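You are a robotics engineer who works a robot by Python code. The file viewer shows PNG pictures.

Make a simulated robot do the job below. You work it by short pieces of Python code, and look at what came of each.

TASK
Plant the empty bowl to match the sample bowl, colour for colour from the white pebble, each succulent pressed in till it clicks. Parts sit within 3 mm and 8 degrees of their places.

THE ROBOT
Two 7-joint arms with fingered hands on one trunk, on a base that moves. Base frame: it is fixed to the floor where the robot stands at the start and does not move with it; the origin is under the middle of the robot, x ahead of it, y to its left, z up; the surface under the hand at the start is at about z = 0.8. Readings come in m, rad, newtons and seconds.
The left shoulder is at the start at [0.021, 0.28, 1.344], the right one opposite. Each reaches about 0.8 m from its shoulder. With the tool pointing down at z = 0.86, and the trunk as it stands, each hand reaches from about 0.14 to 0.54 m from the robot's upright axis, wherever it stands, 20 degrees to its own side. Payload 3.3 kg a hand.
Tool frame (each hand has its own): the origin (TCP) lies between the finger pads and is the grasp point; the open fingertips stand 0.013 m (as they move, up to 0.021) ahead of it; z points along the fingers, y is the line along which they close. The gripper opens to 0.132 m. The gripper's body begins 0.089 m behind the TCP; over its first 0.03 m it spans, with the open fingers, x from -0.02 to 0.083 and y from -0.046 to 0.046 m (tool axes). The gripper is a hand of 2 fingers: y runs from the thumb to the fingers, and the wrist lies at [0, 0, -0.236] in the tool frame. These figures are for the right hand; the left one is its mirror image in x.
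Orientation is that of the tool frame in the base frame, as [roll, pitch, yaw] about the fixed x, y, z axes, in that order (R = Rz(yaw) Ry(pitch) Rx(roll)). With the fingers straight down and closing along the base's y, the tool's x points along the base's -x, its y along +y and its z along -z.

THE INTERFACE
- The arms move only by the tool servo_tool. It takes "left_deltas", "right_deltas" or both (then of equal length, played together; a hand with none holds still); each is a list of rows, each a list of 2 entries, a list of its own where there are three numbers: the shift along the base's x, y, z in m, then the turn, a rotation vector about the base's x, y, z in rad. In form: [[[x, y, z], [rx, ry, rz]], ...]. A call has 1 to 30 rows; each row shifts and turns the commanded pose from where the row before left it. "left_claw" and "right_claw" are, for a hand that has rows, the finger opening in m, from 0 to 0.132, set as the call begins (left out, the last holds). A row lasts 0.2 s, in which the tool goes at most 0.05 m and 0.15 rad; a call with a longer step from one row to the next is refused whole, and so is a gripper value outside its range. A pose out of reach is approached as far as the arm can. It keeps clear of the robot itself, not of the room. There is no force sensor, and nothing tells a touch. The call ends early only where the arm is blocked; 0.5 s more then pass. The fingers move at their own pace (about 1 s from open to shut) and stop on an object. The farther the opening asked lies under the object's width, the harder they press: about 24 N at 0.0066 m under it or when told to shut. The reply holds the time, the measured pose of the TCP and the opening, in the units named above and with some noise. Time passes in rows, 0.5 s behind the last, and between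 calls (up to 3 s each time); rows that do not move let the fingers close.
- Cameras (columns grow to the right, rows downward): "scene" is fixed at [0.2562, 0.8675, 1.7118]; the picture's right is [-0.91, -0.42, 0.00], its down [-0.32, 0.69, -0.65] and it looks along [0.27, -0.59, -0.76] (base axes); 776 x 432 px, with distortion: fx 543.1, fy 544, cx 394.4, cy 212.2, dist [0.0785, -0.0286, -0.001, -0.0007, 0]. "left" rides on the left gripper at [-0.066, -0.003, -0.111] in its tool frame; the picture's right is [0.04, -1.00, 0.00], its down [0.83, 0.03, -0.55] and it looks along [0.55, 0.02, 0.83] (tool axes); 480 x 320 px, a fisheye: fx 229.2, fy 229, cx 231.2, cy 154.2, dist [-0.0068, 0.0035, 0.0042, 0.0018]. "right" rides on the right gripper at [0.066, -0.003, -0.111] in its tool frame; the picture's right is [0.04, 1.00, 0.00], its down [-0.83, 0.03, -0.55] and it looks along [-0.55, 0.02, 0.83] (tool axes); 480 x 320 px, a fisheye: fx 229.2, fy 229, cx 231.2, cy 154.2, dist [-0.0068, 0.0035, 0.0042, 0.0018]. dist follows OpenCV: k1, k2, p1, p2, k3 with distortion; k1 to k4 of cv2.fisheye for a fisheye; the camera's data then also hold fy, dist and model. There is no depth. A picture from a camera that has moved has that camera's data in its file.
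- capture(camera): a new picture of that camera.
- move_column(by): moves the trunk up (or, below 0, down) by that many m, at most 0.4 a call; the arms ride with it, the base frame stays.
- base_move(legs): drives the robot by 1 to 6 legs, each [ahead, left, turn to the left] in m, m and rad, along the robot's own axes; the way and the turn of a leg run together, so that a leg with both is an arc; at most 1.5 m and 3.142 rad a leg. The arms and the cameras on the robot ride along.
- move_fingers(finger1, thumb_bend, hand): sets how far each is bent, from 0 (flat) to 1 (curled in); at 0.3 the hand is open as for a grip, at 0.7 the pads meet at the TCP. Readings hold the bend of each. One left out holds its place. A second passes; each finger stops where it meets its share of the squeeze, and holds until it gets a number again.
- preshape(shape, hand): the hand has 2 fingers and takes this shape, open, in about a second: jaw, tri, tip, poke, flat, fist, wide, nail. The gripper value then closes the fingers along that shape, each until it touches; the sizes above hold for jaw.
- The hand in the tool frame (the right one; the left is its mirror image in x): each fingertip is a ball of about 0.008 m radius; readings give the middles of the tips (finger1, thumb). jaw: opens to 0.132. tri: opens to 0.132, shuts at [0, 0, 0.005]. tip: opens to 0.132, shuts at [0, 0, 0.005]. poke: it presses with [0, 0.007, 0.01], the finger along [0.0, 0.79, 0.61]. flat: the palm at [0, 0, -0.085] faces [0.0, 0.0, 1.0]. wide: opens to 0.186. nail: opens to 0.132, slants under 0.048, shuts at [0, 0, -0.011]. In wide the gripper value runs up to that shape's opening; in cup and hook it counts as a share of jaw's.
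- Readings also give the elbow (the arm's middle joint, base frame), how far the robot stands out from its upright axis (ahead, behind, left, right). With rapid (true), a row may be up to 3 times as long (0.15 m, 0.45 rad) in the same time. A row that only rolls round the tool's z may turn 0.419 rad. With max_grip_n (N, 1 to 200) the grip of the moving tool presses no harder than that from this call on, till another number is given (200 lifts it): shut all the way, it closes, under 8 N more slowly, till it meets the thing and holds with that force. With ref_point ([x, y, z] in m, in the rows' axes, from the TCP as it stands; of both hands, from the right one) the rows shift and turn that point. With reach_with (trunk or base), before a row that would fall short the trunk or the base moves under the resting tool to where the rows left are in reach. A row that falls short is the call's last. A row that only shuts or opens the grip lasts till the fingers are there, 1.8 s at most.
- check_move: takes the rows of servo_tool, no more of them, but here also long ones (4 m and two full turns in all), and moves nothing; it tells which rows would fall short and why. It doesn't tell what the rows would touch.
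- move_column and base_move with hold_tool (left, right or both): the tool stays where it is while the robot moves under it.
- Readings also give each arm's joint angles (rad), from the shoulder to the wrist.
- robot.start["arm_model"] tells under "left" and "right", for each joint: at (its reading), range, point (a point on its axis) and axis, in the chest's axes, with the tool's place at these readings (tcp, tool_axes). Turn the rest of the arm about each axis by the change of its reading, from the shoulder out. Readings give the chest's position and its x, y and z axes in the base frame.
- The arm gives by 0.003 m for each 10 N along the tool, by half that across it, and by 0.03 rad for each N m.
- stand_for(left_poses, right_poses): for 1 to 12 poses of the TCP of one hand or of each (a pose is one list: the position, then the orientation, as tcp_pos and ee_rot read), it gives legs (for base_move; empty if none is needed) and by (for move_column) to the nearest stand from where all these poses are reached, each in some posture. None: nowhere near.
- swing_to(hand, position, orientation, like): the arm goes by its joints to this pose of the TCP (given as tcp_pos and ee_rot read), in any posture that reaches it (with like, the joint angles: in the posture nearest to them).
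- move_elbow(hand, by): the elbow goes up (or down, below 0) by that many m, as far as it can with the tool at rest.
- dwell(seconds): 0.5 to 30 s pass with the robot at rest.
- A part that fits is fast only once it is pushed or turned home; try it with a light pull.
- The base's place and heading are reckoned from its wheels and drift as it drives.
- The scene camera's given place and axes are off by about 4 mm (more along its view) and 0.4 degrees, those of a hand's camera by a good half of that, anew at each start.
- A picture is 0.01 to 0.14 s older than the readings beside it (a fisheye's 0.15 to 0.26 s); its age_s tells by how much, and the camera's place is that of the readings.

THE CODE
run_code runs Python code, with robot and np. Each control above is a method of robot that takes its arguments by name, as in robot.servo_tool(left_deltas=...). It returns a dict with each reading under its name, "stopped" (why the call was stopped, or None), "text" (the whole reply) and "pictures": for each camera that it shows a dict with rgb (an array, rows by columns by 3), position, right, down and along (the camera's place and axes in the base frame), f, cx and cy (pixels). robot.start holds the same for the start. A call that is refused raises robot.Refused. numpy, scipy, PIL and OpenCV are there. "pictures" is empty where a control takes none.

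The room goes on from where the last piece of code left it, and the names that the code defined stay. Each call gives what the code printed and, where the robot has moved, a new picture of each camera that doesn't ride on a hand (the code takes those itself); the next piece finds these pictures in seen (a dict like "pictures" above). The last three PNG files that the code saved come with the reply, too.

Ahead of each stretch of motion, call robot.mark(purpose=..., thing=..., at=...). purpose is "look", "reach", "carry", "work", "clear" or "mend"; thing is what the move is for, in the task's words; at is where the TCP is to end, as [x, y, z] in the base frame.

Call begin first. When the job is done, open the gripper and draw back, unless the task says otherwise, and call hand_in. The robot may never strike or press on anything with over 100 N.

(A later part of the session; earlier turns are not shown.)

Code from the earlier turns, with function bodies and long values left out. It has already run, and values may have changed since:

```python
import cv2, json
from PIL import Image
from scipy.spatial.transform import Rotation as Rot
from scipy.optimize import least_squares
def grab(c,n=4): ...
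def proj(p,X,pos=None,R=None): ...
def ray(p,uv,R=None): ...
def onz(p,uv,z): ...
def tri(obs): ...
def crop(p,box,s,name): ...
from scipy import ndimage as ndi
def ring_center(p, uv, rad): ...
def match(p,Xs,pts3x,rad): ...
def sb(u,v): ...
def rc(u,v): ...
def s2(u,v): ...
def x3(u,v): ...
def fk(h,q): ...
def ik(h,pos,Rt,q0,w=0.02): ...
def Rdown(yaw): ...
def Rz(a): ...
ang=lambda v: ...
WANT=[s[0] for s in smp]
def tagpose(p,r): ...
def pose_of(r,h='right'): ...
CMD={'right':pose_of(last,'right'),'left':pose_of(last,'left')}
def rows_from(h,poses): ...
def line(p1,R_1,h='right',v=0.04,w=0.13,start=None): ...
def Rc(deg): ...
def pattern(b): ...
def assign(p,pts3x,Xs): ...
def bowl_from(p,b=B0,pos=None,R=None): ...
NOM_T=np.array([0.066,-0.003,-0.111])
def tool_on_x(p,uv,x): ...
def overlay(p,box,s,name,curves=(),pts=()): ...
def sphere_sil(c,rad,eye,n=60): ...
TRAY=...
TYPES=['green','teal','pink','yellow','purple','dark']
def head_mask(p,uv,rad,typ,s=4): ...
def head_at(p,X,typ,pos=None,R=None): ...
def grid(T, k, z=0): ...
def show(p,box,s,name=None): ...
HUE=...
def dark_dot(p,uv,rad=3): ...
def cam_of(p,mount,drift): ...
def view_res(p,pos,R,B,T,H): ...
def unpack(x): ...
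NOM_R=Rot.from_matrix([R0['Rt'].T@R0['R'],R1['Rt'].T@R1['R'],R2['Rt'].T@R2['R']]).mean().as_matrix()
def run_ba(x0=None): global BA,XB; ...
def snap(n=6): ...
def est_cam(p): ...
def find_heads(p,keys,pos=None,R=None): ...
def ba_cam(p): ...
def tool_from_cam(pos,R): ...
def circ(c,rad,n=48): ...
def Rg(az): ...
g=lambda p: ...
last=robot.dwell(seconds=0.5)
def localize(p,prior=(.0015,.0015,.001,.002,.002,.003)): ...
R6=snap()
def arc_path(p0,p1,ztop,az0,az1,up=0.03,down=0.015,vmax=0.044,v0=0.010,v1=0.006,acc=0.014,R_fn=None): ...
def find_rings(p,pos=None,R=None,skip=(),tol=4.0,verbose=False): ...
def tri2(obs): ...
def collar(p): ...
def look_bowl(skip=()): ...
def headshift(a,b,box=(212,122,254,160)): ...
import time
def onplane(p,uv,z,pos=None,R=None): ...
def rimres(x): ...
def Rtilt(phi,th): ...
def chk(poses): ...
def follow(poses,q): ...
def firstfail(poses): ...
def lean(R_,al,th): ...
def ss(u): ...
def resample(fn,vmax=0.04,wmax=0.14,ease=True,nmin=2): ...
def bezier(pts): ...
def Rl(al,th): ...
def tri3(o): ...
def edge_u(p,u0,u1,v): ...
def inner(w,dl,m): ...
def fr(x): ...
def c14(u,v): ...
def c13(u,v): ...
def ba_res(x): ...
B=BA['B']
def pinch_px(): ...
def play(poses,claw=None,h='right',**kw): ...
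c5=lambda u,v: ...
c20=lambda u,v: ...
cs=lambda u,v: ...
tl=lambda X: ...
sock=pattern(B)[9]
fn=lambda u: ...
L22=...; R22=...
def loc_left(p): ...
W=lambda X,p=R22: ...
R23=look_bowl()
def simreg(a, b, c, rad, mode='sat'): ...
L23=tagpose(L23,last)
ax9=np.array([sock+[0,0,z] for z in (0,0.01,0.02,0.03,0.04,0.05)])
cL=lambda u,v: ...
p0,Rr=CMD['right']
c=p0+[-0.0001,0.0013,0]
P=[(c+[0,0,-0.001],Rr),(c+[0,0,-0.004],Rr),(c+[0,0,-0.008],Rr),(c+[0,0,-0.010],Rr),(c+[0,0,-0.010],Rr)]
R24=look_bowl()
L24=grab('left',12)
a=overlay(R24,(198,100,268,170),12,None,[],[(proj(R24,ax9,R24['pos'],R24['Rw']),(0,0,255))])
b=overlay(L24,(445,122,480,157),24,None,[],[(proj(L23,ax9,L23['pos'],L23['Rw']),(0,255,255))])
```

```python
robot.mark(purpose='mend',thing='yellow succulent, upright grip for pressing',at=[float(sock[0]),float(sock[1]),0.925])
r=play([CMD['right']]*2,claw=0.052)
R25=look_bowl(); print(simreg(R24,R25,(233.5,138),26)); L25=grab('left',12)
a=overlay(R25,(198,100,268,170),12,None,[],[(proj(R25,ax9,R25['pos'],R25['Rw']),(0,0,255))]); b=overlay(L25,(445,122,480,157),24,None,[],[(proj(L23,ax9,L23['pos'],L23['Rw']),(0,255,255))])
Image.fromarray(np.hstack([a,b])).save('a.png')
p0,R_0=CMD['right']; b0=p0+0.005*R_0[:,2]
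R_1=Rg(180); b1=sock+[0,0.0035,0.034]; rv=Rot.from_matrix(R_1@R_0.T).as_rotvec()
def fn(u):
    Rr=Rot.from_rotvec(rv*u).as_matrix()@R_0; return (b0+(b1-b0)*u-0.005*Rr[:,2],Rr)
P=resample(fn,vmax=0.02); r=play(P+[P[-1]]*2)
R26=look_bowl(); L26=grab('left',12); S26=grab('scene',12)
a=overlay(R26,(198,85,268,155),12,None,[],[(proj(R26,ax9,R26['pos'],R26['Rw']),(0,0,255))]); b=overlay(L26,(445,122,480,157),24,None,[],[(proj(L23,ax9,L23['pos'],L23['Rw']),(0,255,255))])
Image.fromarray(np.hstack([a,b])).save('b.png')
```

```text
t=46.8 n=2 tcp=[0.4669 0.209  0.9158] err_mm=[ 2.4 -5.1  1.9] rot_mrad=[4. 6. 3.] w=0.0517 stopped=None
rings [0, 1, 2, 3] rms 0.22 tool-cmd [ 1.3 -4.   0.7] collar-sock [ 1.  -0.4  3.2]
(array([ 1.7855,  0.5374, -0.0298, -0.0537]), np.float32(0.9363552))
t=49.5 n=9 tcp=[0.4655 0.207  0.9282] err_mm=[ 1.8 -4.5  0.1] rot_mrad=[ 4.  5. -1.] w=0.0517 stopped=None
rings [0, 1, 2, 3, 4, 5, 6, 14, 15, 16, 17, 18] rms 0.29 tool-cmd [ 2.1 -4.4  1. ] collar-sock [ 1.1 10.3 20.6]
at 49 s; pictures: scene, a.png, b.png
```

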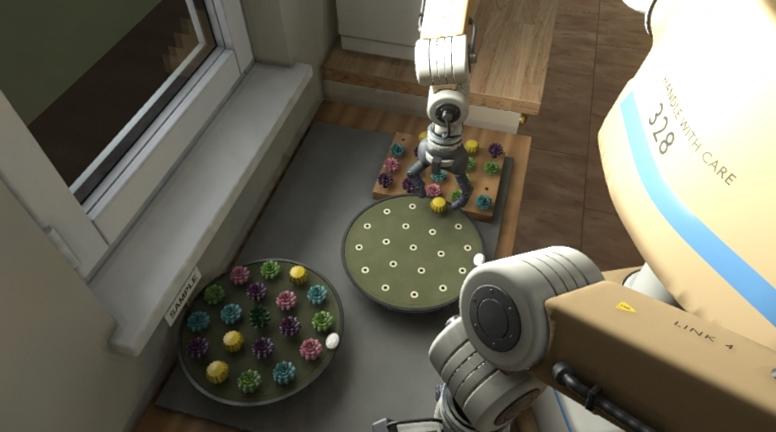

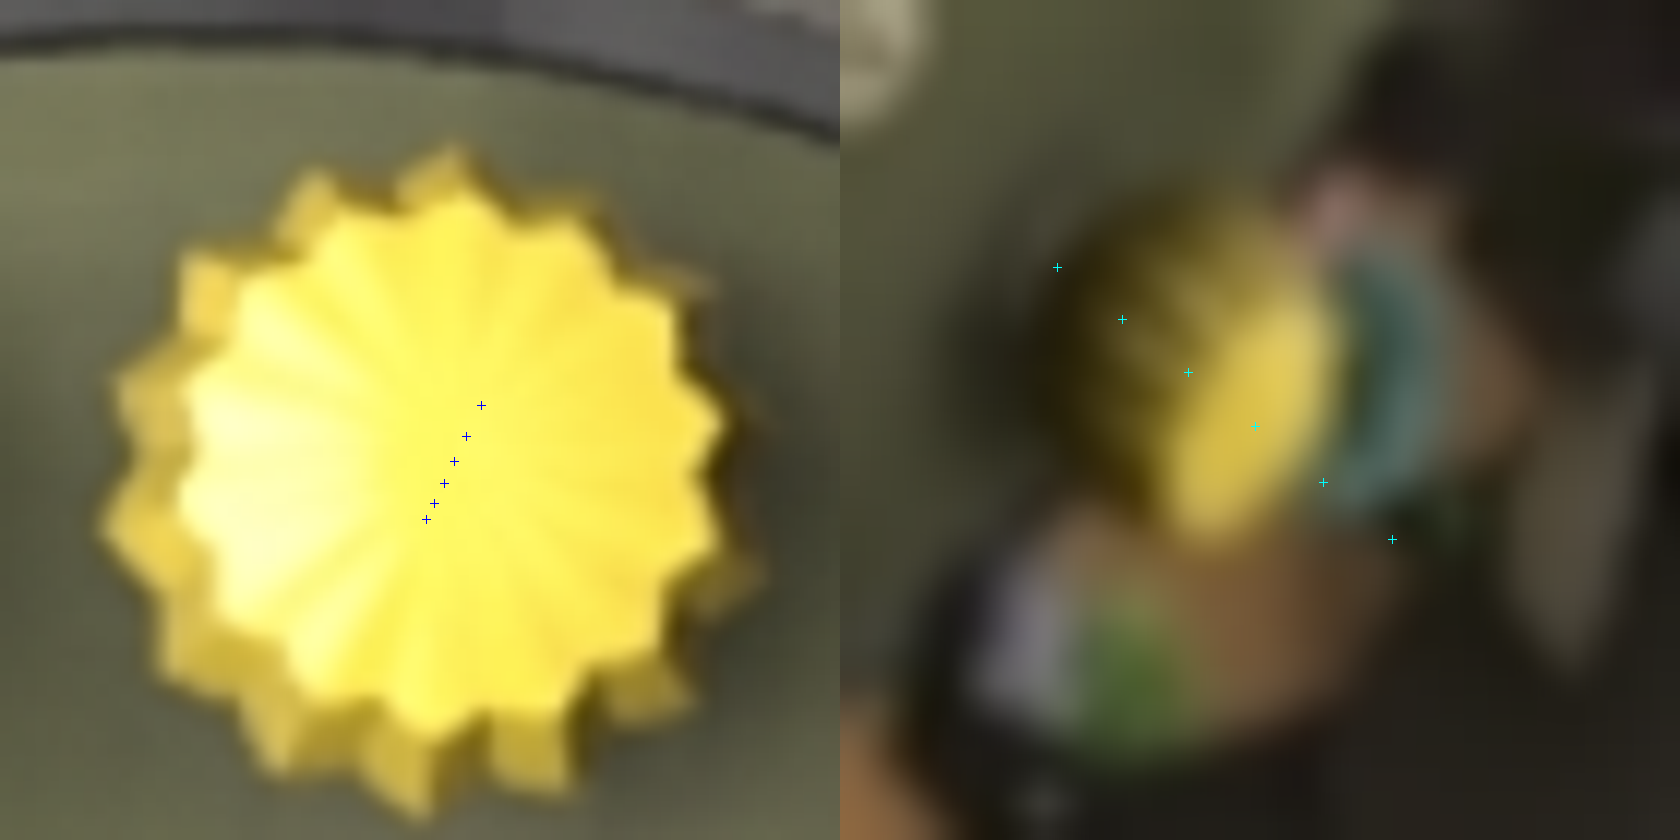

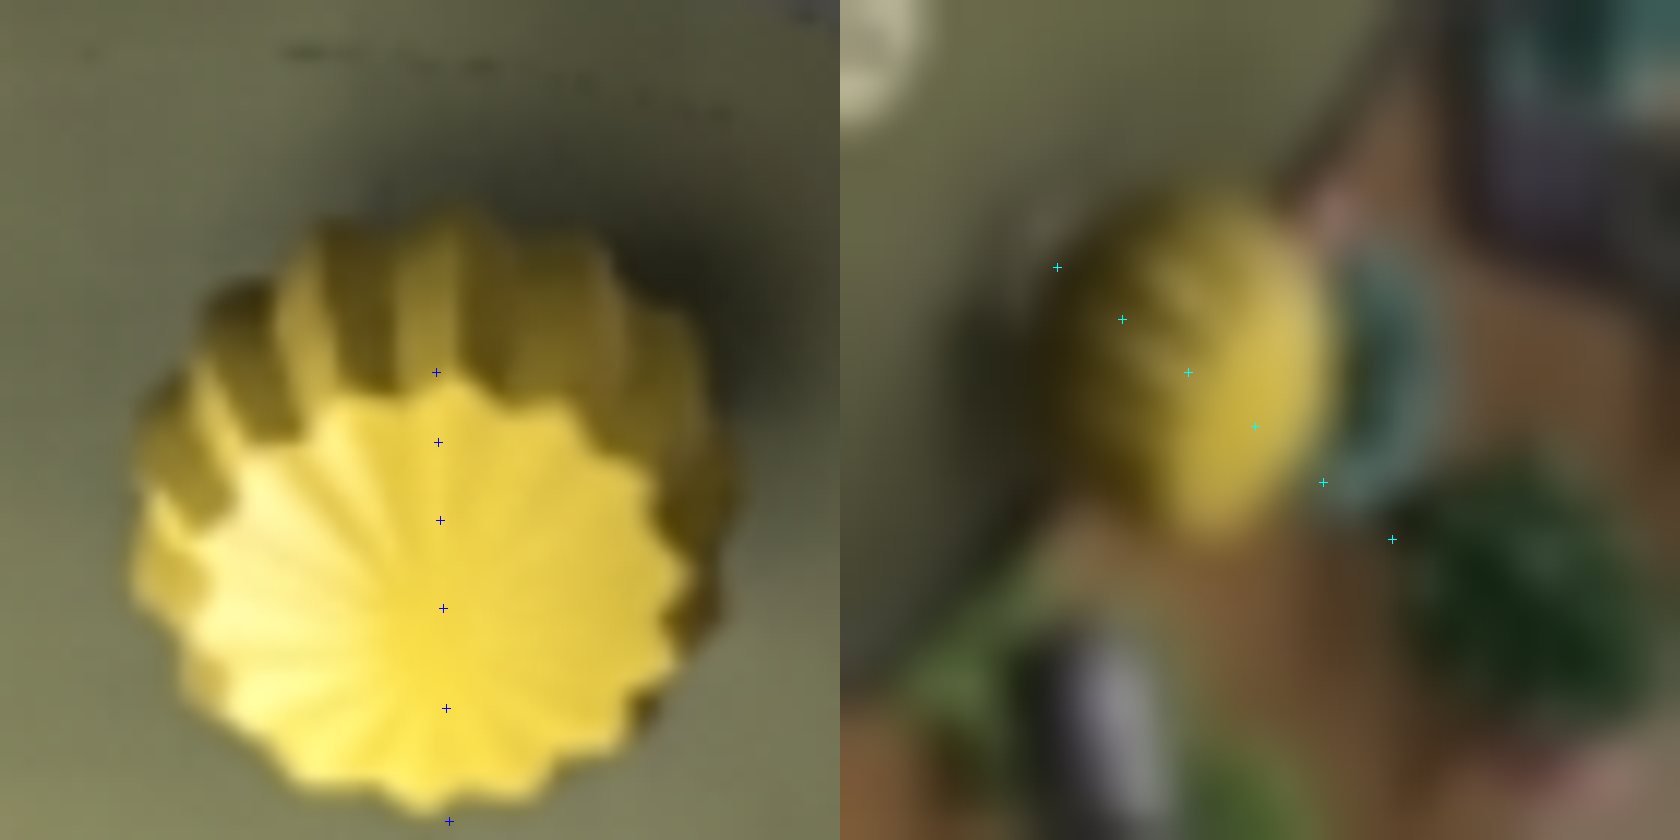

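```python
p0,Rr=CMD['right']; print(R26['tool']-sock)
tg=p0+(sock+[0,0,0.0252])-R26['tool']+[0.0003,0,0]
r=play(line(tg,Rr,v=0.008)+[(tg,Rr)],claw=0.044)
R27=look_bowl(); print(R27['tool']-sock)
r=play([(tg,Rr)]*2,claw=0.0,max_grip_n=24); print(r['right_fingertips'])
R28=look_bowl(); print(R28['tool']-sock, simreg(R27,R28,(233,143),22))
a=overlay(R27,(165,90,300,185),6,None,[],[(pinch_px(),(0,0,255))]);b=overlay(R28,(165,90,300,185),6,None,[],[(pinch_px(),(0,0,255))]);Image.fromarray(np.hstack([a,b])).save('b.png')
```

```text
[ 0.002  -0.0008  0.04  ]
t=50.5 n=3 tcp=[0.4635 0.2078 0.9138] err_mm=[ 1.5 -4.6  0.5] rot_mrad=[ 2.  5. -1.] w=0.044 stopped=None
rings [0, 1, 2, 3, 4, 5, 6, 14, 15, 16, 17] rms 0.38 tool-cmd [ 0.7 -4.7 -0. ] collar-sock [-2.  10.8  4.7]
[-0.0011 -0.0003  0.0242]
t=52.0 n=2 tcp=[0.464  0.2077 0.9137] err_mm=[ 2.  -4.7  0.4] rot_mrad=[ 4.  4. -1.] w=0.0303 stopped=None
[[-0.0005, 0.0211, 0.0036], [0.0002, -0.022, 0.0039]]
rings [0, 1, 2, 3, 4, 5, 6, 14, 15, 16, 17] rms 0.46 tool-cmd [ 1.5 -4.8 -0.4] collar-sock [-1.1 10.8  4.4]
[-0.0002 -0.0004  0.0238] (array([ 3.9256,  1.4239, -0.0007,  0.0187]), np.float32(0.94784856))
at 52 s; pictures: scene, b.png
```

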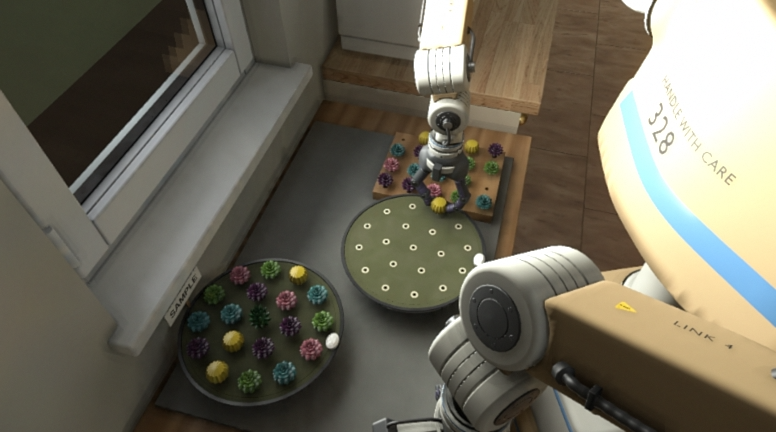

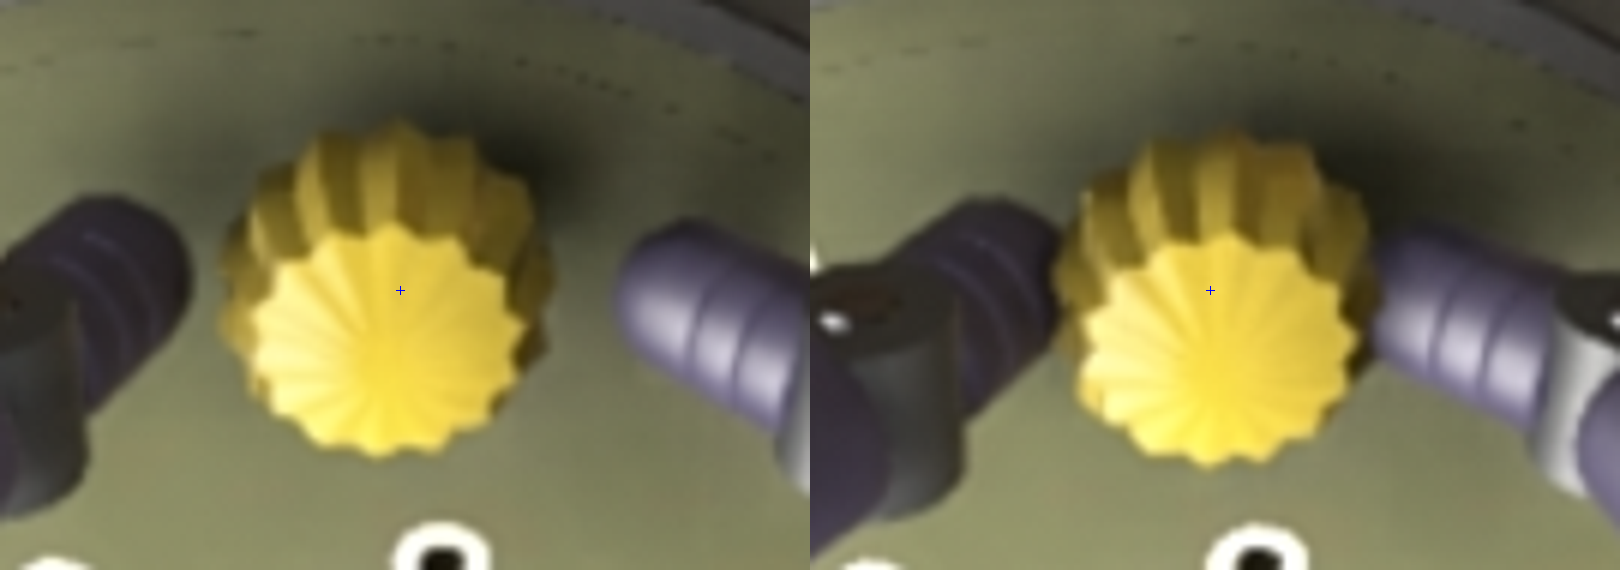

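```python
robot.mark(purpose='work',thing='yellow succulent',at=[float(sock[0]),float(sock[1]),0.912])
p0,Rr=CMD['right']; Z0=p0.copy()
r=play([(p0+[0,0,-0.002],Rr),(p0+[0,0,-0.004],Rr),(p0+[0,0,-0.0055],Rr),(p0+[0,0,-0.0055],Rr)]); print(r['right_fingertips'])
R29=look_bowl()
def head_world(ref,cur,X0,c=(233,143),rad=22):
    # X0: world point of the head's top in ref; returns its height change assuming it stays over the same xy (from v-shift) and from scale
    x,cc=simreg(ref,cur,c,rad)
    uv0=proj(ref,X0,ref['pos'],ref['Rw'])[0]; uv=np.array(c)+x[:2]+(1+x[2])*(uv0-c)
    zs=np.linspace(-0.012,0.012,241); pr=proj(cur,X0+np.outer(zs,[0,0,1]),cur['pos'],cur['Rw']); dzv=np.interp(uv[1],pr[:,1],zs)
    D=np.linalg.norm(X0-ref['pos'])/(1+x[2]); Xs=cur['pos']+ray(cur,uv,cur['Rw'])[0]*D
    print('head shift px',np.round(x[:2],2),'scale',round(x[2],4),'corr',round(float(cc),2),'| dz by shift',round(dzv*1000,2),' by scale',np.round((Xs-X0)*1000,1),'| tool dz',round((cur['tool'][2]-ref['tool'][2])*1000,2))
    return dzv
X0=sock+[0,0,0.028]
head_world(R28,R29,X0)
a=overlay(R28,(165,90,300,185),6,None,[],[(pinch_px(),(0,0,255))]);b=overlay(R29,(165,90,300,185),6,None,[],[(pinch_px(),(0,0,255))]);Image.fromarray(np.hstack([a,b])).save('b.png')
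```

```text
t=52.8 n=4 tcp=[0.4652 0.2069 0.9109] err_mm=[ 3.2 -5.5  3.1] rot_mrad=[ 4.  4. -1.] w=0.0306 stopped=None
[[-0.0005, 0.0211, 0.0036], [0.0002, -0.022, 0.0039]]
rings [0, 1, 2, 3, 4, 5, 6, 14, 15, 16, 17] rms 0.58 tool-cmd [ 1.9 -4.7  3.1] collar-sock [-0.8 10.9  2.5]
head shift px [-0.74  0.35] scale 0.0024 corr 0.99 | dz by shift -1.46  by scale [ 0.7  0.1 -1.6] | tool dz -1.98
at 53 s; pictures: scene, b.png
```

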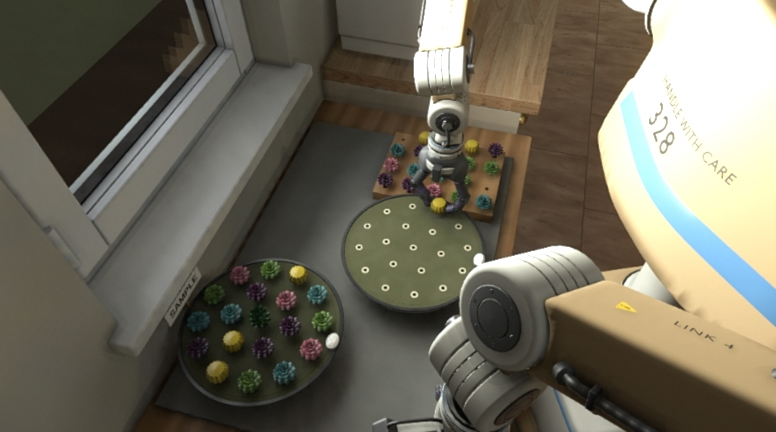

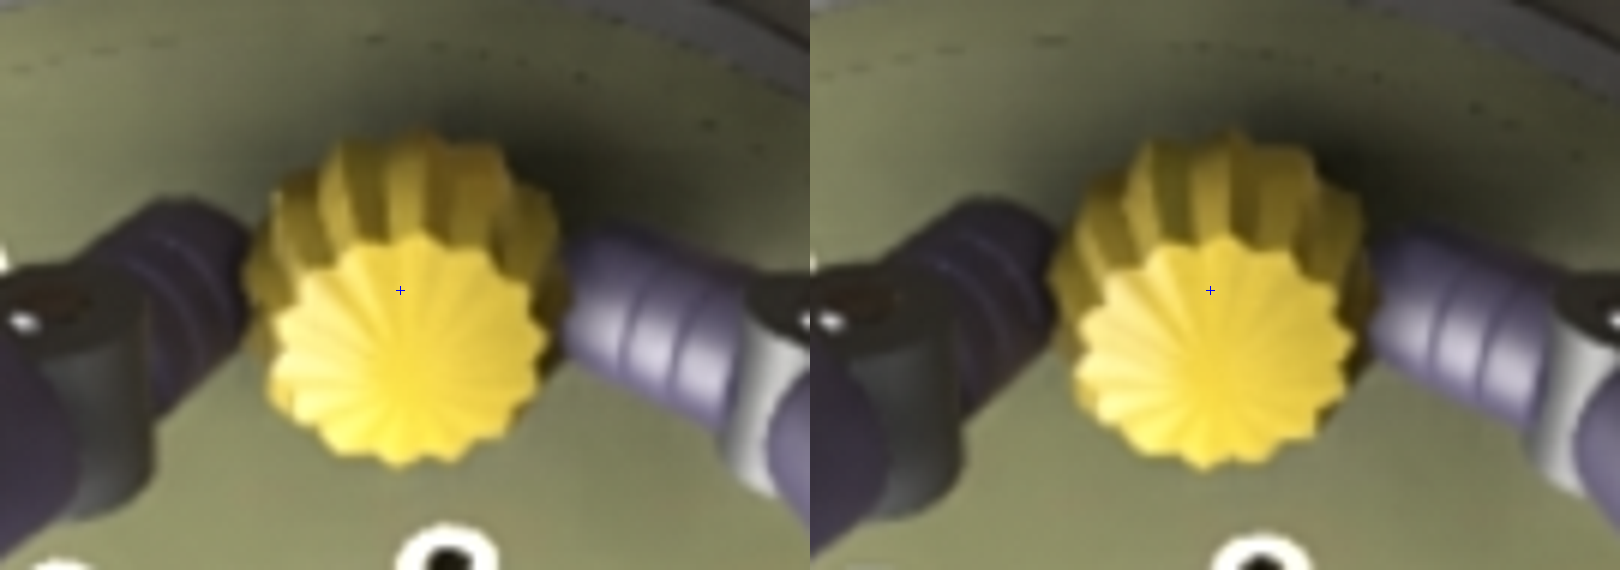

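```python
r=play([(Z0+[0,0,-0.0025],Rr),(Z0,Rr),(Z0,Rr),(Z0,Rr)]); print(r['right_fingertips'])
R30=look_bowl(); head_world(R28,R30,X0); head_world(R27,R30,X0); head_world(R27,R29,X0); head_world(R27,R28,X0)
```

```text
t=53.7 n=4 tcp=[0.4652 0.2074 0.9108] err_mm=[ 3.2 -5.  -2.5] rot_mrad=[ 4.  5. -1.] w=0.0303 stopped=None
[[-0.0005, 0.0211, 0.0036], [0.0002, -0.022, 0.0039]]
rings [0, 1, 2, 3, 4, 5, 6, 14, 15, 16, 17] rms 0.43 tool-cmd [ 2.  -4.7 -2.1] collar-sock [-0.7 10.8  2.7]
head shift px [-0.94 -0.36] scale -0.0019 corr 0.99 | dz by shift -2.13  by scale [ 1.  -0.  -2.1] | tool dz -1.73
head shift px [3.05 1.16] scale 0.0011 corr 0.96 | dz by shift -1.01  by scale [-0.4  0.3 -1.6] | tool dz -2.06
head shift px [3.24 1.8 ] scale 0.0041 corr 0.96 | dz by shift -0.45  by scale [-0.7  0.5 -1.3] | tool dz -2.31
head shift px [3.93 1.42] scale -0.0007 corr 0.95 | dz by shift 0.99  by scale [-1.4  0.5  0. ] | tool dz -0.33
at 54 s; pictures: scene
```

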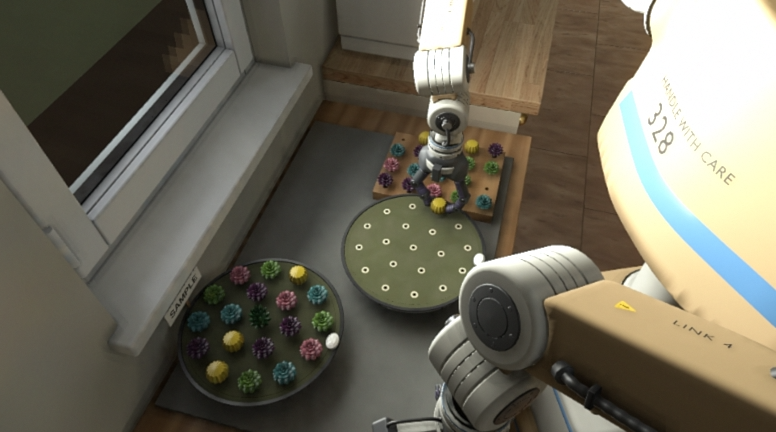

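```python
PLANTED={9:'yellow'}; INTRAY={k:t for k,t in TRAY.items() if k!=(0,2)}
GH={'green':0.0150,'teal':0.0150,'pink':0.0182,'yellow':0.0190,'purple':0.0228,'dark':0.0270}   # fingertip height over the collar face
SPAN={'green':(0.005,0.024),'teal':(0.005,0.024),'pink':(0.008,0.028),'yellow':(0.004,0.031),'purple':(0.012,0.033),'dark':(0.012,0.047)}
OPEN=0.043
def finger_pts(w):
    y0=w/2+0.009; sl=np.interp(w,[0.03,0.049],[0.0105,0.0075]); pip=np.interp(w,[0.03,0.049],[0.046,0.051])
    ch=np.array([[y0,0.005,0.009],[y0+sl,-0.018,0.012],[pip,-0.047,0.014],[0.036,-0.09,0.014]])
    out=[]
    for a,b in zip(ch[:-1],ch[1:]):
        for u in np.linspace(0,1,7)[:-1]: out.append(a+(b-a)*u)
    out=np.array(out+[ch[-1]]); 
    return np.vstack([np.c_[0*out[:,0],s*out[:,0],out[:,1]] for s in (1,-1)]),np.r_[out[:,2],out[:,2]]
FP,FR=finger_pts(OPEN)
def clearance(tcp,az,obs):
    X=FP@Rc(az).T+tcp; best=0.03
    for c,rad,z0,z1 in obs:
        dr=np.maximum(np.hypot(X[:,0]-c[0],X[:,1]-c[1])-rad,0); dz=np.maximum(np.maximum(X[:,2]-z1,z0-X[:,2]),0)
        best=min(best,(np.hypot(dr,dz)-FR).min())
    return best
SK=pattern(B)
def bowl_obs(pl): return [(SK[i],0.0172,B[2]+SPAN[t][0],B[2]+SPAN[t][1]) for i,t in pl.items()]+[(B[:2]+0.122*np.array([np.cos(B[3]),np.sin(B[3])]),0.013,B[2],B[2]+0.018)]
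def tray_obs(tr,pl): return [(grid(BA['T'],k),0.0172,BA['T'][2]+SPAN[t][0],BA['T'][2]+SPAN[t][1]) for k,t in tr.items()]+[(B[:2],0.137,0.87,B[2]+0.004)]+bowl_obs(pl)
AZS=np.arange(120,206,5.)
def best_az(tcp,obs,pref):
    c=np.array([clearance(tcp,a,obs) for a in AZS]); sc_=np.minimum(c,0.0085)-np.abs(AZS-pref)*0.00002; j=int(np.argmax(sc_)); return AZS[j],c[j]
def plan_bowl(order):
    pl=dict(PLANTED); out=[]
    for i in order:
        az,c=best_az(SK[i]+[0,0,GH[WANT[i]]+0.0035],bowl_obs(pl),152); out.append((i,WANT[i],az,round(c*1000,1))); pl[i]=WANT[i]
    return out
rest=[i for i in range(19) if i!=9]
for sw in [40,55,70,85]:
    d=np.array([np.cos(np.radians(sw)),np.sin(np.radians(sw))]); o=sorted(rest,key=lambda i:-SK[i,:2]@d)
    print(sw,[(a,int(c),float(e)) for a,b,c,e in plan_bowl(o)])
import random
random.seed(1)
d=np.array([np.cos(np.radians(62)),np.sin(np.radians(62))]); base=sorted(rest,key=lambda i:-SK[i,:2]@d)
def cost(o):
    p=plan_bowl(o); return sum(max(0,7-c)**2 for *_,c in p)+0.15*sum(abs(o.index(i)-base.index(i)) for i in rest)+0.01*sum(abs(a-152) for _,_,a,_ in p)
cur=base[:]; cc=cost(cur)
t0=time.time()
while time.time()-t0<40:
    o=cur[:]; x=o.pop(random.randrange(18)); o.insert(random.randrange(18),x); c=cost(o)
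    if c<cc: cur,cc=o,c
PLAN=plan_bowl(cur); print(cc,[(a,b,int(c),float(e)) for a,b,c,e in PLAN])
```

```text
40 [(14, 150, 30.0), (13, 175, 8.8), (15, 205, 9.3), (12, 150, 13.1), (5, 150, 12.5), (4, 190, 0.6), (16, 130, 9.7), (11, 150, 22.7), (6, 145, 9.7), (0, 160, 2.0), (3, 205, 10.4), (17, 120, 4.8), (10, 145, 8.4), (1, 140, 11.4), (2, 160, -0.8), (18, 120, 5.1), (7, 185, 1.5), (8, 190, -0.6)]
55 [(14, 150, 30.0), (15, 205, 9.3), (13, 175, 8.8), (16, 140, 11.6), (5, 150, 12.3), (12, 150, 13.1), (4, 190, 0.6), (6, 145, 9.7), (17, 120, 4.8), (0, 160, 2.0), (11, 150, 22.7), (3, 205, 10.4), (1, 140, 11.4), (18, 120, 5.1), (2, 160, -0.8), (10, 145, 8.3), (7, 185, 1.5), (8, 190, -0.6)]
70 [(15, 150, 30.0), (14, 205, 10.1), (16, 140, 11.6), (13, 175, 8.8), (5, 150, 12.3), (17, 150, 24.4), (6, 130, 2.6), (4, 175, 9.2), (12, 205, 10.0), (0, 160, 2.0), (18, 150, 23.8), (1, 120, 6.9), (3, 175, 8.5), (11, 205, 8.9), (2, 160, -0.8), (7, 185, 1.5), (10, 145, 8.3), (8, 190, -0.6)]
85 [(15, 150, 30.0), (16, 140, 11.6), (14, 205, 10.1), (17, 150, 24.4), (5, 150, 12.3), (13, 185, 8.6), (6, 130, 2.6), (4, 175, 9.2), (18, 150, 23.8), (0, 160, 2.0), (12, 205, 10.0), (1, 120, 6.9), (3, 175, 8.5), (7, 185, 1.5), (2, 160, -0.8), (11, 205, 8.9), (8, 190, -0.6), (10, 145, 8.3)]
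93.24999999999999 [(14, 'purple', 150, 30.0), (15, 'yellow', 205, 9.3), (13, 'teal', 175, 8.8), (4, 'teal', 150, 24.3), (5, 'yellow', 175, 8.4), (12, 'green', 205, 10.0), (17, 'teal', 150, 30.0), (6, 'purple', 120, 7.8), (16, 'green', 145, 7.3), (0, 'dark', 160, 2.0), (11, 'pink', 150, 22.7), (3, 'purple', 205, 10.4), (7, 'green', 200, 10.6), (18, 'pink', 150, 13.4), (1, 'purple', 120, 6.9), (8, 'teal', 205, 9.0), (2, 'pink', 160, -0.8), (10, 'green', 145, 8.3)]
at 54 s; pictures: none, as the robot has not moved
```

```python
AZS=np.arange(105,216,5.)
CT=np.full((19,20,len(AZS)),0.03)
for i in range(19):
    tcp=SK[i]+[0,0,GH[WANT[i]]+0.0035]
    for j in range(19):
        if j!=i and np.linalg.norm(SK[i]-SK[j])<0.11: CT[i,j]=[clearance(tcp,a,bowl_obs({j:WANT[j]})[:1]) for a in AZS]
    CT[i,19]=[clearance(tcp,a,bowl_obs({})) for a in AZS]
def ev(o,full=False):
    pl=[9,19]; tot=0; out=[]
    for n,i in enumerate(o):
        c=CT[i,pl].min(0)*1000; s=np.maximum(0,8-c)**2+0.0012*(AZS-150)**2; j=int(np.argmin(s)); tot+=s[j]+0.06*abs(n-base.index(i)); pl.append(i)
        out.append((i,WANT[i],int(AZS[j]),round(float(c[j]),1)))
    return out if full else tot
best=None
for rep in range(6):
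    cur=base[:]; cc=ev(cur)
    for it in range(9000):
        Tm=6*(1-it/9000)**2+0.02
        o=cur[:]; x=o.pop(random.randrange(18)); o.insert(random.randrange(18),x); c=ev(o)
        if c<cc or random.random()<np.exp((cc-c)/Tm): cur,cc=o,c
    if best is None or cc<best[0]: best=(cc,cur[:])
    print(round(cc,1),end=' ')
PLAN=ev(best[1],True); print(); print(PLAN)
# tray choice
tr=dict(INTRAY); pl=dict(PLANTED); JOBS=[]
for i,t,az,c in PLAN:
    opts=[]
    for k,tt in tr.items():
        if tt!=t: continue
        others={q:v for q,v in tr.items() if q!=k}; obs=tray_obs(others,pl)
        tcp=grid(BA['T'],k,GH[t]+0.005); cs_=np.array([clearance(tcp,a,obs) for a in AZS])*1000
        s=np.maximum(0,8-cs_)**2+0.0006*(AZS-az)**2+0.0004*(AZS-150)**2; j=int(np.argmin(s))
        opts.append((s[j]+8*np.linalg.norm(tcp[:2]-B[:2]),k,int(AZS[j]),round(float(cs_[j]),1)))
    _,k,a,cl=min(opts); JOBS.append(dict(i=i,t=t,az=az,cb=c,k=k,azp=a,ct=cl)); del tr[k]; pl[i]=t
for j in JOBS: print(j)
```

```text
57.7 57.7 57.7 57.7 57.7 57.7 
[(13, 'teal', 150, 30.0), (14, 'purple', 170, 8.4), (15, 'yellow', 115, 8.7), (16, 'green', 145, 8.4), (12, 'green', 150, 13.1), (4, 'teal', 115, 9.2), (5, 'yellow', 170, 7.9), (6, 'purple', 145, 9.7), (17, 'teal', 115, 8.1), (8, 'teal', 115, 8.4), (11, 'pink', 150, 22.7), (18, 'pink', 150, 23.8), (7, 'green', 195, 8.1), (1, 'purple', 115, 9.8), (2, 'pink', 175, 9.3), (3, 'purple', 115, 9.9), (10, 'green', 145, 8.3), (0, 'dark', 160, 1.5)]
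{'i': 13, 't': 'teal', 'az': 150, 'cb': 30.0, 'k': (0, 3), 'azp': 145, 'ct': 10.6}
{'i': 14, 't': 'purple', 'az': 170, 'cb': 8.4, 'k': (4, 3), 'azp': 145, 'ct': 10.2}
{'i': 15, 't': 'yellow', 'az': 115, 'cb': 8.7, 'k': (1, 0), 'azp': 145, 'ct': 9.9}
{'i': 16, 't': 'green', 'az': 145, 'cb': 8.4, 'k': (1, 3), 'azp': 145, 'ct': 9.6}
{'i': 12, 't': 'green', 'az': 150, 'cb': 13.1, 'k': (1, 1), 'azp': 145, 'ct': 8.3}
{'i': 4, 't': 'teal', 'az': 115, 'cb': 9.2, 'k': (3, 2), 'azp': 145, 'ct': 8.5}
{'i': 5, 't': 'yellow', 'az': 170, 'cb': 7.9, 'k': (3, 0), 'azp': 155, 'ct': 4.7}
{'i': 6, 't': 'purple', 'az': 145, 'cb': 9.7, 'k': (3, 1), 'azp': 145, 'ct': 8.8}
{'i': 17, 't': 'teal', 'az': 115, 'cb': 8.1, 'k': (2, 2), 'azp': 145, 'ct': 7.7}
{'i': 8, 't': 'teal', 'az': 115, 'cb': 8.4, 'k': (4, 1), 'azp': 145, 'ct': 9.1}
{'i': 11, 't': 'pink', 'az': 150, 'cb': 22.7, 'k': (4, 2), 'azp': 150, 'ct': 8.9}
{'i': 18, 't': 'pink', 'az': 150, 'cb': 23.8, 'k': (2, 0), 'azp': 150, 'ct': 11.3}
{'i': 7, 't': 'green', 'az': 195, 'cb': 8.1, 'k': (1, 2), 'azp': 175, 'ct': 12.9}
{'i': 1, 't': 'purple', 'az': 115, 'cb': 9.8, 'k': (0, 0), 'azp': 140, 'ct': 8.2}
{'i': 2, 't': 'pink', 'az': 175, 'cb': 9.3, 'k': (2, 3), 'azp': 150, 'ct': 6.6}
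{'i': 3, 't': 'purple', 'az': 115, 'cb': 9.9, 'k': (3, 3), 'azp': 155, 'ct': 8.5}
{'i': 10, 't': 'green', 'az': 145, 'cb': 8.3, 'k': (0, 1), 'azp': 145, 'ct': 30.0}
{'i': 0, 't': 'dark', 'az': 160, 'cb': 1.5, 'k': (2, 1), 'azp': 155, 'ct': 30.0}
at 54 s; pictures: none, as the robot has not moved
```

```python
KS=list(INTRAY); TT={}
for k in KS:
    tcp=grid(BA['T'],k,GH[TRAY[k]]+0.005)
    for q in KS:
        if q!=k and max(abs(q[0]-k[0]),abs(q[1]-k[1]))<=1: TT[k,q]=np.array([clearance(tcp,a,tray_obs({q:TRAY[q]},{})[:1]) for a in AZS])*1000
    TT[k,'b']=np.array([clearance(tcp,a,tray_obs({},{i:WANT[i] for i in range(19)})) for a in AZS])*1000
def evt(ks,full=False):
    tot=0;out=[]
    for n,(k,(i,t,az,c)) in enumerate(zip(ks,PLAN)):
        cs_=np.min([TT[k,'b']]+[TT[k,q] for q in ks[n+1:] if (k,q) in TT],0)
        s=np.maximum(0,9-cs_)**2+0.0006*(AZS-az)**2+0.0004*(AZS-150)**2; j=int(np.argmin(s)); tot+=s[j]
        out.append(dict(i=i,t=t,az=az,cb=c,k=k,azp=int(AZS[j]),ct=round(float(cs_[j]),1)))
    return out if full else tot
cur=[j['k'] for j in JOBS]; cc=evt(cur)
for it in range(6000):
    a,b=random.sample(range(18),2)
    if TRAY[cur[a]]!=TRAY[cur[b]]: continue
    o=cur[:]; o[a],o[b]=o[b],o[a]; c=evt(o)
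    if c<cc or random.random()<np.exp((cc-c)/(2*(1-it/6000)**2+.01)): cur,cc=o,c
JOBS=evt(cur,True)
for j in JOBS: print(j)

HUE_T=dict(HUE); HUE_T['yellow']=(40,59,.28)
HUE_B={'green':(80,130,.25),'teal':(130,215,.08),'pink':(315,378,.12),'yellow':(38,57,.45),'purple':(260,375,.08),'dark':(95,170,.2)}
SEAT=-0.0015
def mount():
    m=BA['mR']; return NOM_T+NOM_R@m[:3],NOM_R@Rot.from_rotvec(m[3:]).as_matrix()
def hand_mask(p,held=False):
    Tm,Rm=mount(); M=np.zeros((320,480),np.uint8); fp,fr_=finger_pts(max(0.03,p['width']))
    for c,rad in zip(fp,fr_): cv2.fillConvexPoly(M,np.round(proj(p,sphere_sil(c,rad*1.05+0.0012,Tm,24),Tm,Rm)).astype(np.int32),1)
    if held: cv2.fillConvexPoly(M,np.round(proj(p,sphere_sil(np.array([0,0.0007,0.005]),0.0195,Tm,24),Tm,Rm)).astype(np.int32),1)
    M[272:]=1; yy,xx=np.mgrid[:320,:480]; M[np.hypot(xx-231.2,yy-154.2)>252]=1; M[:2]=1;M[:,:2]=1;M[:,-2:]=1
    return M
def locate(p,held=None,skip=()):
    global HUE
    pos,R=est_cam(p); hm=hand_mask(p,held is not None)
    items=[(('T',k),t,grid(BA['T'],k,BA['H'][TYPES.index(t)])) for k,t in INTRAY.items()]+[(('B',i),t,SK[i]+[0,0,BA['H'][TYPES.index(t)]+SEAT]) for i,t in PLANTED.items()]
    items=[it for it in items if it[0]!=held and it[0] not in skip]
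    for rnd in range(2):
        def poly(X,rad): return proj(p,sphere_sil(X,rad,pos,24),pos,R)
        def pm(pl_):
            M=np.zeros((320,480),np.uint8); cv2.fillConvexPoly(M,np.clip(np.round(pl_),-500,1000).astype(np.int32),1); return M
        infront=lambda X:((X-pos)@R)[2]>0.3*np.linalg.norm(X-pos)
        ms={it[0]:pm(poly(it[2],0.020 if it[1]=='dark' else 0.0172)) for it in items if infront(it[2])}
        bowlm=pm(proj(p,np.vstack([circ(B[:3],0.137)]),pos,R)) if pos[2]>0.93 else 0*hm
        allh=np.sum(list(ms.values()),0) if ms else 0*hm
        obs=[]
        for key,t,X in items:
            if key not in ms or ms[key].sum()<150: continue
            m=ms[key]>0; bad=(hm>0)|(allh>1)
            if key[0]=='T': bad=bad|(bowlm>0)
            if (bad&m).sum()>0.025*m.sum(): continue
            el=np.degrees(np.arcsin((pos[2]-X[2])/np.linalg.norm(pos-X)))
            if el<35: continue
            HUE=HUE_T if key[0]=='T' else HUE_B
            o=head_at(p,X,t,pos,R)
            if o and o['solid']>0.75 and 0.78<o['r']/o['rad']<1.15: obs.append((key,X,o['c'],max(0.4,o['rad']*(0.05 if t in('yellow','dark') else 0.03)),o))
        occ=(hm>0)|(allh>0)
        free=[i for i in range(19) if i not in PLANTED and infront(SK[i]) and not (occ&(pm(proj(p,circ(SK[i],0.0075),pos,R))>0)).any() and (pos[2]-SK[i][2])>0.4*np.linalg.norm(pos-SK[i])]
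        find_rings(p,pos,R,skip=[i for i in range(19) if i not in free],tol=9 if rnd==0 else 2)
        for i,c in p['rings'].items(): obs.append((('R',i),SK[i],c,0.15,None))
        for k in [(a,b) for a in range(5) for b in range(4) if (a,b) not in INTRAY and ('T',(a,b))!=held]:
            X=grid(BA['T'],k)
            if not infront(X) or (pos[2]-X[2])<0.45*np.linalg.norm(pos-X): continue
            m=pm(proj(p,circ(X,0.007),pos,R))>0
            if m.sum()<20 or ((occ|(bowlm>0))&m).any(): continue
            uv=proj(p,X,pos,R)[0]; rad=0.003*229/np.linalg.norm(X-pos)*1.5+1.5
            g=cv2.GaussianBlur(p['f32'].mean(2),(0,0),1.2); w=7 if rnd==0 else 3; x0,y0=int(uv[0])-w,int(uv[1])-w
            if x0<8 or y0<8 or x0+2*w>470: continue
            win=np.where(occ[y0:y0+2*w+1,x0:x0+2*w+1],1e9,g[y0:y0+2*w+1,x0:x0+2*w+1]); j,i_=np.unravel_index(np.argmin(win),win.shape)
            c=dark_dot(p,np.array([x0+i_,y0+j],float),rad)
            if np.isfinite(c).all() and np.linalg.norm(c-uv)<w+2: obs.append((('H',k),X,c,0.25,None))
        pos0,R_0=est_cam(p); Xs_=np.array([o[1] for o in obs]); uvs=np.array([o[2] for o in obs]); sg=np.array([o[3] for o in obs])[:,None]
        f=lambda v:np.r_[v/[.002,.002,.001,.002,.002,.003],((proj(p,Xs_,pos0+v[:3],Rot.from_rotvec(v[3:]).as_matrix()@R_0)-uvs)/sg).ravel()]
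        s=least_squares(f,np.zeros(6),x_scale=1e-3,loss='soft_l1',f_scale=1.2); v=s.x
        pos=pos0+v[:3]; R=Rot.from_rotvec(v[3:]).as_matrix()@R_0
    p['pos'],p['Rw']=pos,R; p['tool'],p['toolR']=tool_from_cam(pos,R); p['obs']=obs; p['res']=s.fun[6:]; p['hm']=hm
    C=np.linalg.inv(s.jac.T@s.jac); arm=p['tool']+[0,0,-0.03]-pos; J=np.c_[np.eye(3),-np.cross(np.eye(3),arm).T.T*-1]
    p['sd']=np.sqrt(np.diag(J@C@J.T))
    cnt={c:sum(o[0][0]==c for o in obs) for c in 'RHTB'}
    print('  locate',cnt,'rms',round(float(np.sqrt(np.mean(p['res']**2))),2),'tool-cmd',np.round((p['tool']-p['cmd'][0])*1000,1),'tool-read',np.round((p['tool']-p['tcp'])*1000,1),'sd',np.round(p['sd']*1000,2))
    return p
def view(p,name=None,s=2,box=(0,0,480,280),extra=()):
    cn=cv2.findContours(p['hm'],cv2.RETR_LIST,cv2.CHAIN_APPROX_NONE)[0]
    return overlay(p,box,s,name,[(c[:,0].astype(float),(255,255,0)) for c in cn if len(c)>20]*int(s>2)+[(o[4]['hull'],(255,0,0)) for o in p['obs'] if o[4]],
      [(o[2],(255,255,255)) for o in p['obs']]+[(proj(p,o[1],p['pos'],p['Rw']),(0,0,255)) for o in p['obs']]+list(extra))
sv=(dict(PLANTED),dict(INTRAY)); PLANTED={};INTRAY=dict(TRAY)
q=dict(R6); locate(q,held=('T',(0,2))); view(q,'a.png',3)
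INTRAY=sv[1]; q=dict(R22); locate(q,held=('B',9)); 
PLANTED=sv[0]; q=dict(R26); locate(q); view(q,'b.png',3);
```

```text
{'i': 13, 't': 'teal', 'az': 150, 'cb': 30.0, 'k': (3, 2), 'azp': 145, 'ct': 8.5}
{'i': 14, 't': 'purple', 'az': 170, 'cb': 8.4, 'k': (3, 1), 'azp': 145, 'ct': 8.8}
{'i': 15, 't': 'yellow', 'az': 115, 'cb': 8.7, 'k': (3, 0), 'azp': 125, 'ct': 9.1}
{'i': 16, 't': 'green', 'az': 145, 'cb': 8.4, 'k': (1, 3), 'azp': 145, 'ct': 9.6}
{'i': 12, 't': 'green', 'az': 150, 'cb': 13.1, 'k': (1, 1), 'azp': 145, 'ct': 8.3}
{'i': 4, 't': 'teal', 'az': 115, 'cb': 9.2, 'k': (0, 3), 'azp': 130, 'ct': 13.7}
{'i': 5, 't': 'yellow', 'az': 170, 'cb': 7.9, 'k': (1, 0), 'azp': 145, 'ct': 9.9}
{'i': 6, 't': 'purple', 'az': 145, 'cb': 9.7, 'k': (0, 0), 'azp': 145, 'ct': 10.9}
{'i': 17, 't': 'teal', 'az': 115, 'cb': 8.1, 'k': (4, 1), 'azp': 145, 'ct': 9.1}
{'i': 8, 't': 'teal', 'az': 115, 'cb': 8.4, 'k': (2, 2), 'azp': 145, 'ct': 7.7}
{'i': 11, 't': 'pink', 'az': 150, 'cb': 22.7, 'k': (4, 2), 'azp': 150, 'ct': 8.9}
{'i': 18, 't': 'pink', 'az': 150, 'cb': 23.8, 'k': (2, 3), 'azp': 150, 'ct': 6.6}
{'i': 7, 't': 'green', 'az': 195, 'cb': 8.1, 'k': (1, 2), 'azp': 175, 'ct': 12.9}
{'i': 1, 't': 'purple', 'az': 115, 'cb': 9.8, 'k': (4, 3), 'azp': 130, 'ct': 16.7}
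{'i': 2, 't': 'pink', 'az': 175, 'cb': 9.3, 'k': (2, 0), 'azp': 165, 'ct': 21.2}
{'i': 3, 't': 'purple', 'az': 115, 'cb': 9.9, 'k': (3, 3), 'azp': 155, 'ct': 8.5}
{'i': 10, 't': 'green', 'az': 145, 'cb': 8.3, 'k': (0, 1), 'azp': 145, 'ct': 30.0}
{'i': 0, 't': 'dark', 'az': 160, 'cb': 1.5, 'k': (2, 1), 'azp': 155, 'ct': 30.0}
  locate {'R': 0, 'H': 0, 'T': 4, 'B': 0} rms 0.43 tool-cmd [-0.  -1.3  0.7] tool-read [ 0.2 -0.4  0.5] sd [0.72 0.75 0.63]
  locate {'R': 4, 'H': 1, 'T': 10, 'B': 0} rms 0.68 tool-cmd [ 0.7 -2.5  0.7] tool-read [-0.4  3.4  0.1] sd [0.61 0.57 0.22]
  locate {'R': 11, 'H': 0, 'T': 2, 'B': 1} rms 0.49 tool-cmd [ 2.1 -4.4  1.1] tool-read [0.3 0.2 1. ] sd [0.52 0.35 0.42]
at 54 s; pictures: a.png, b.png
```

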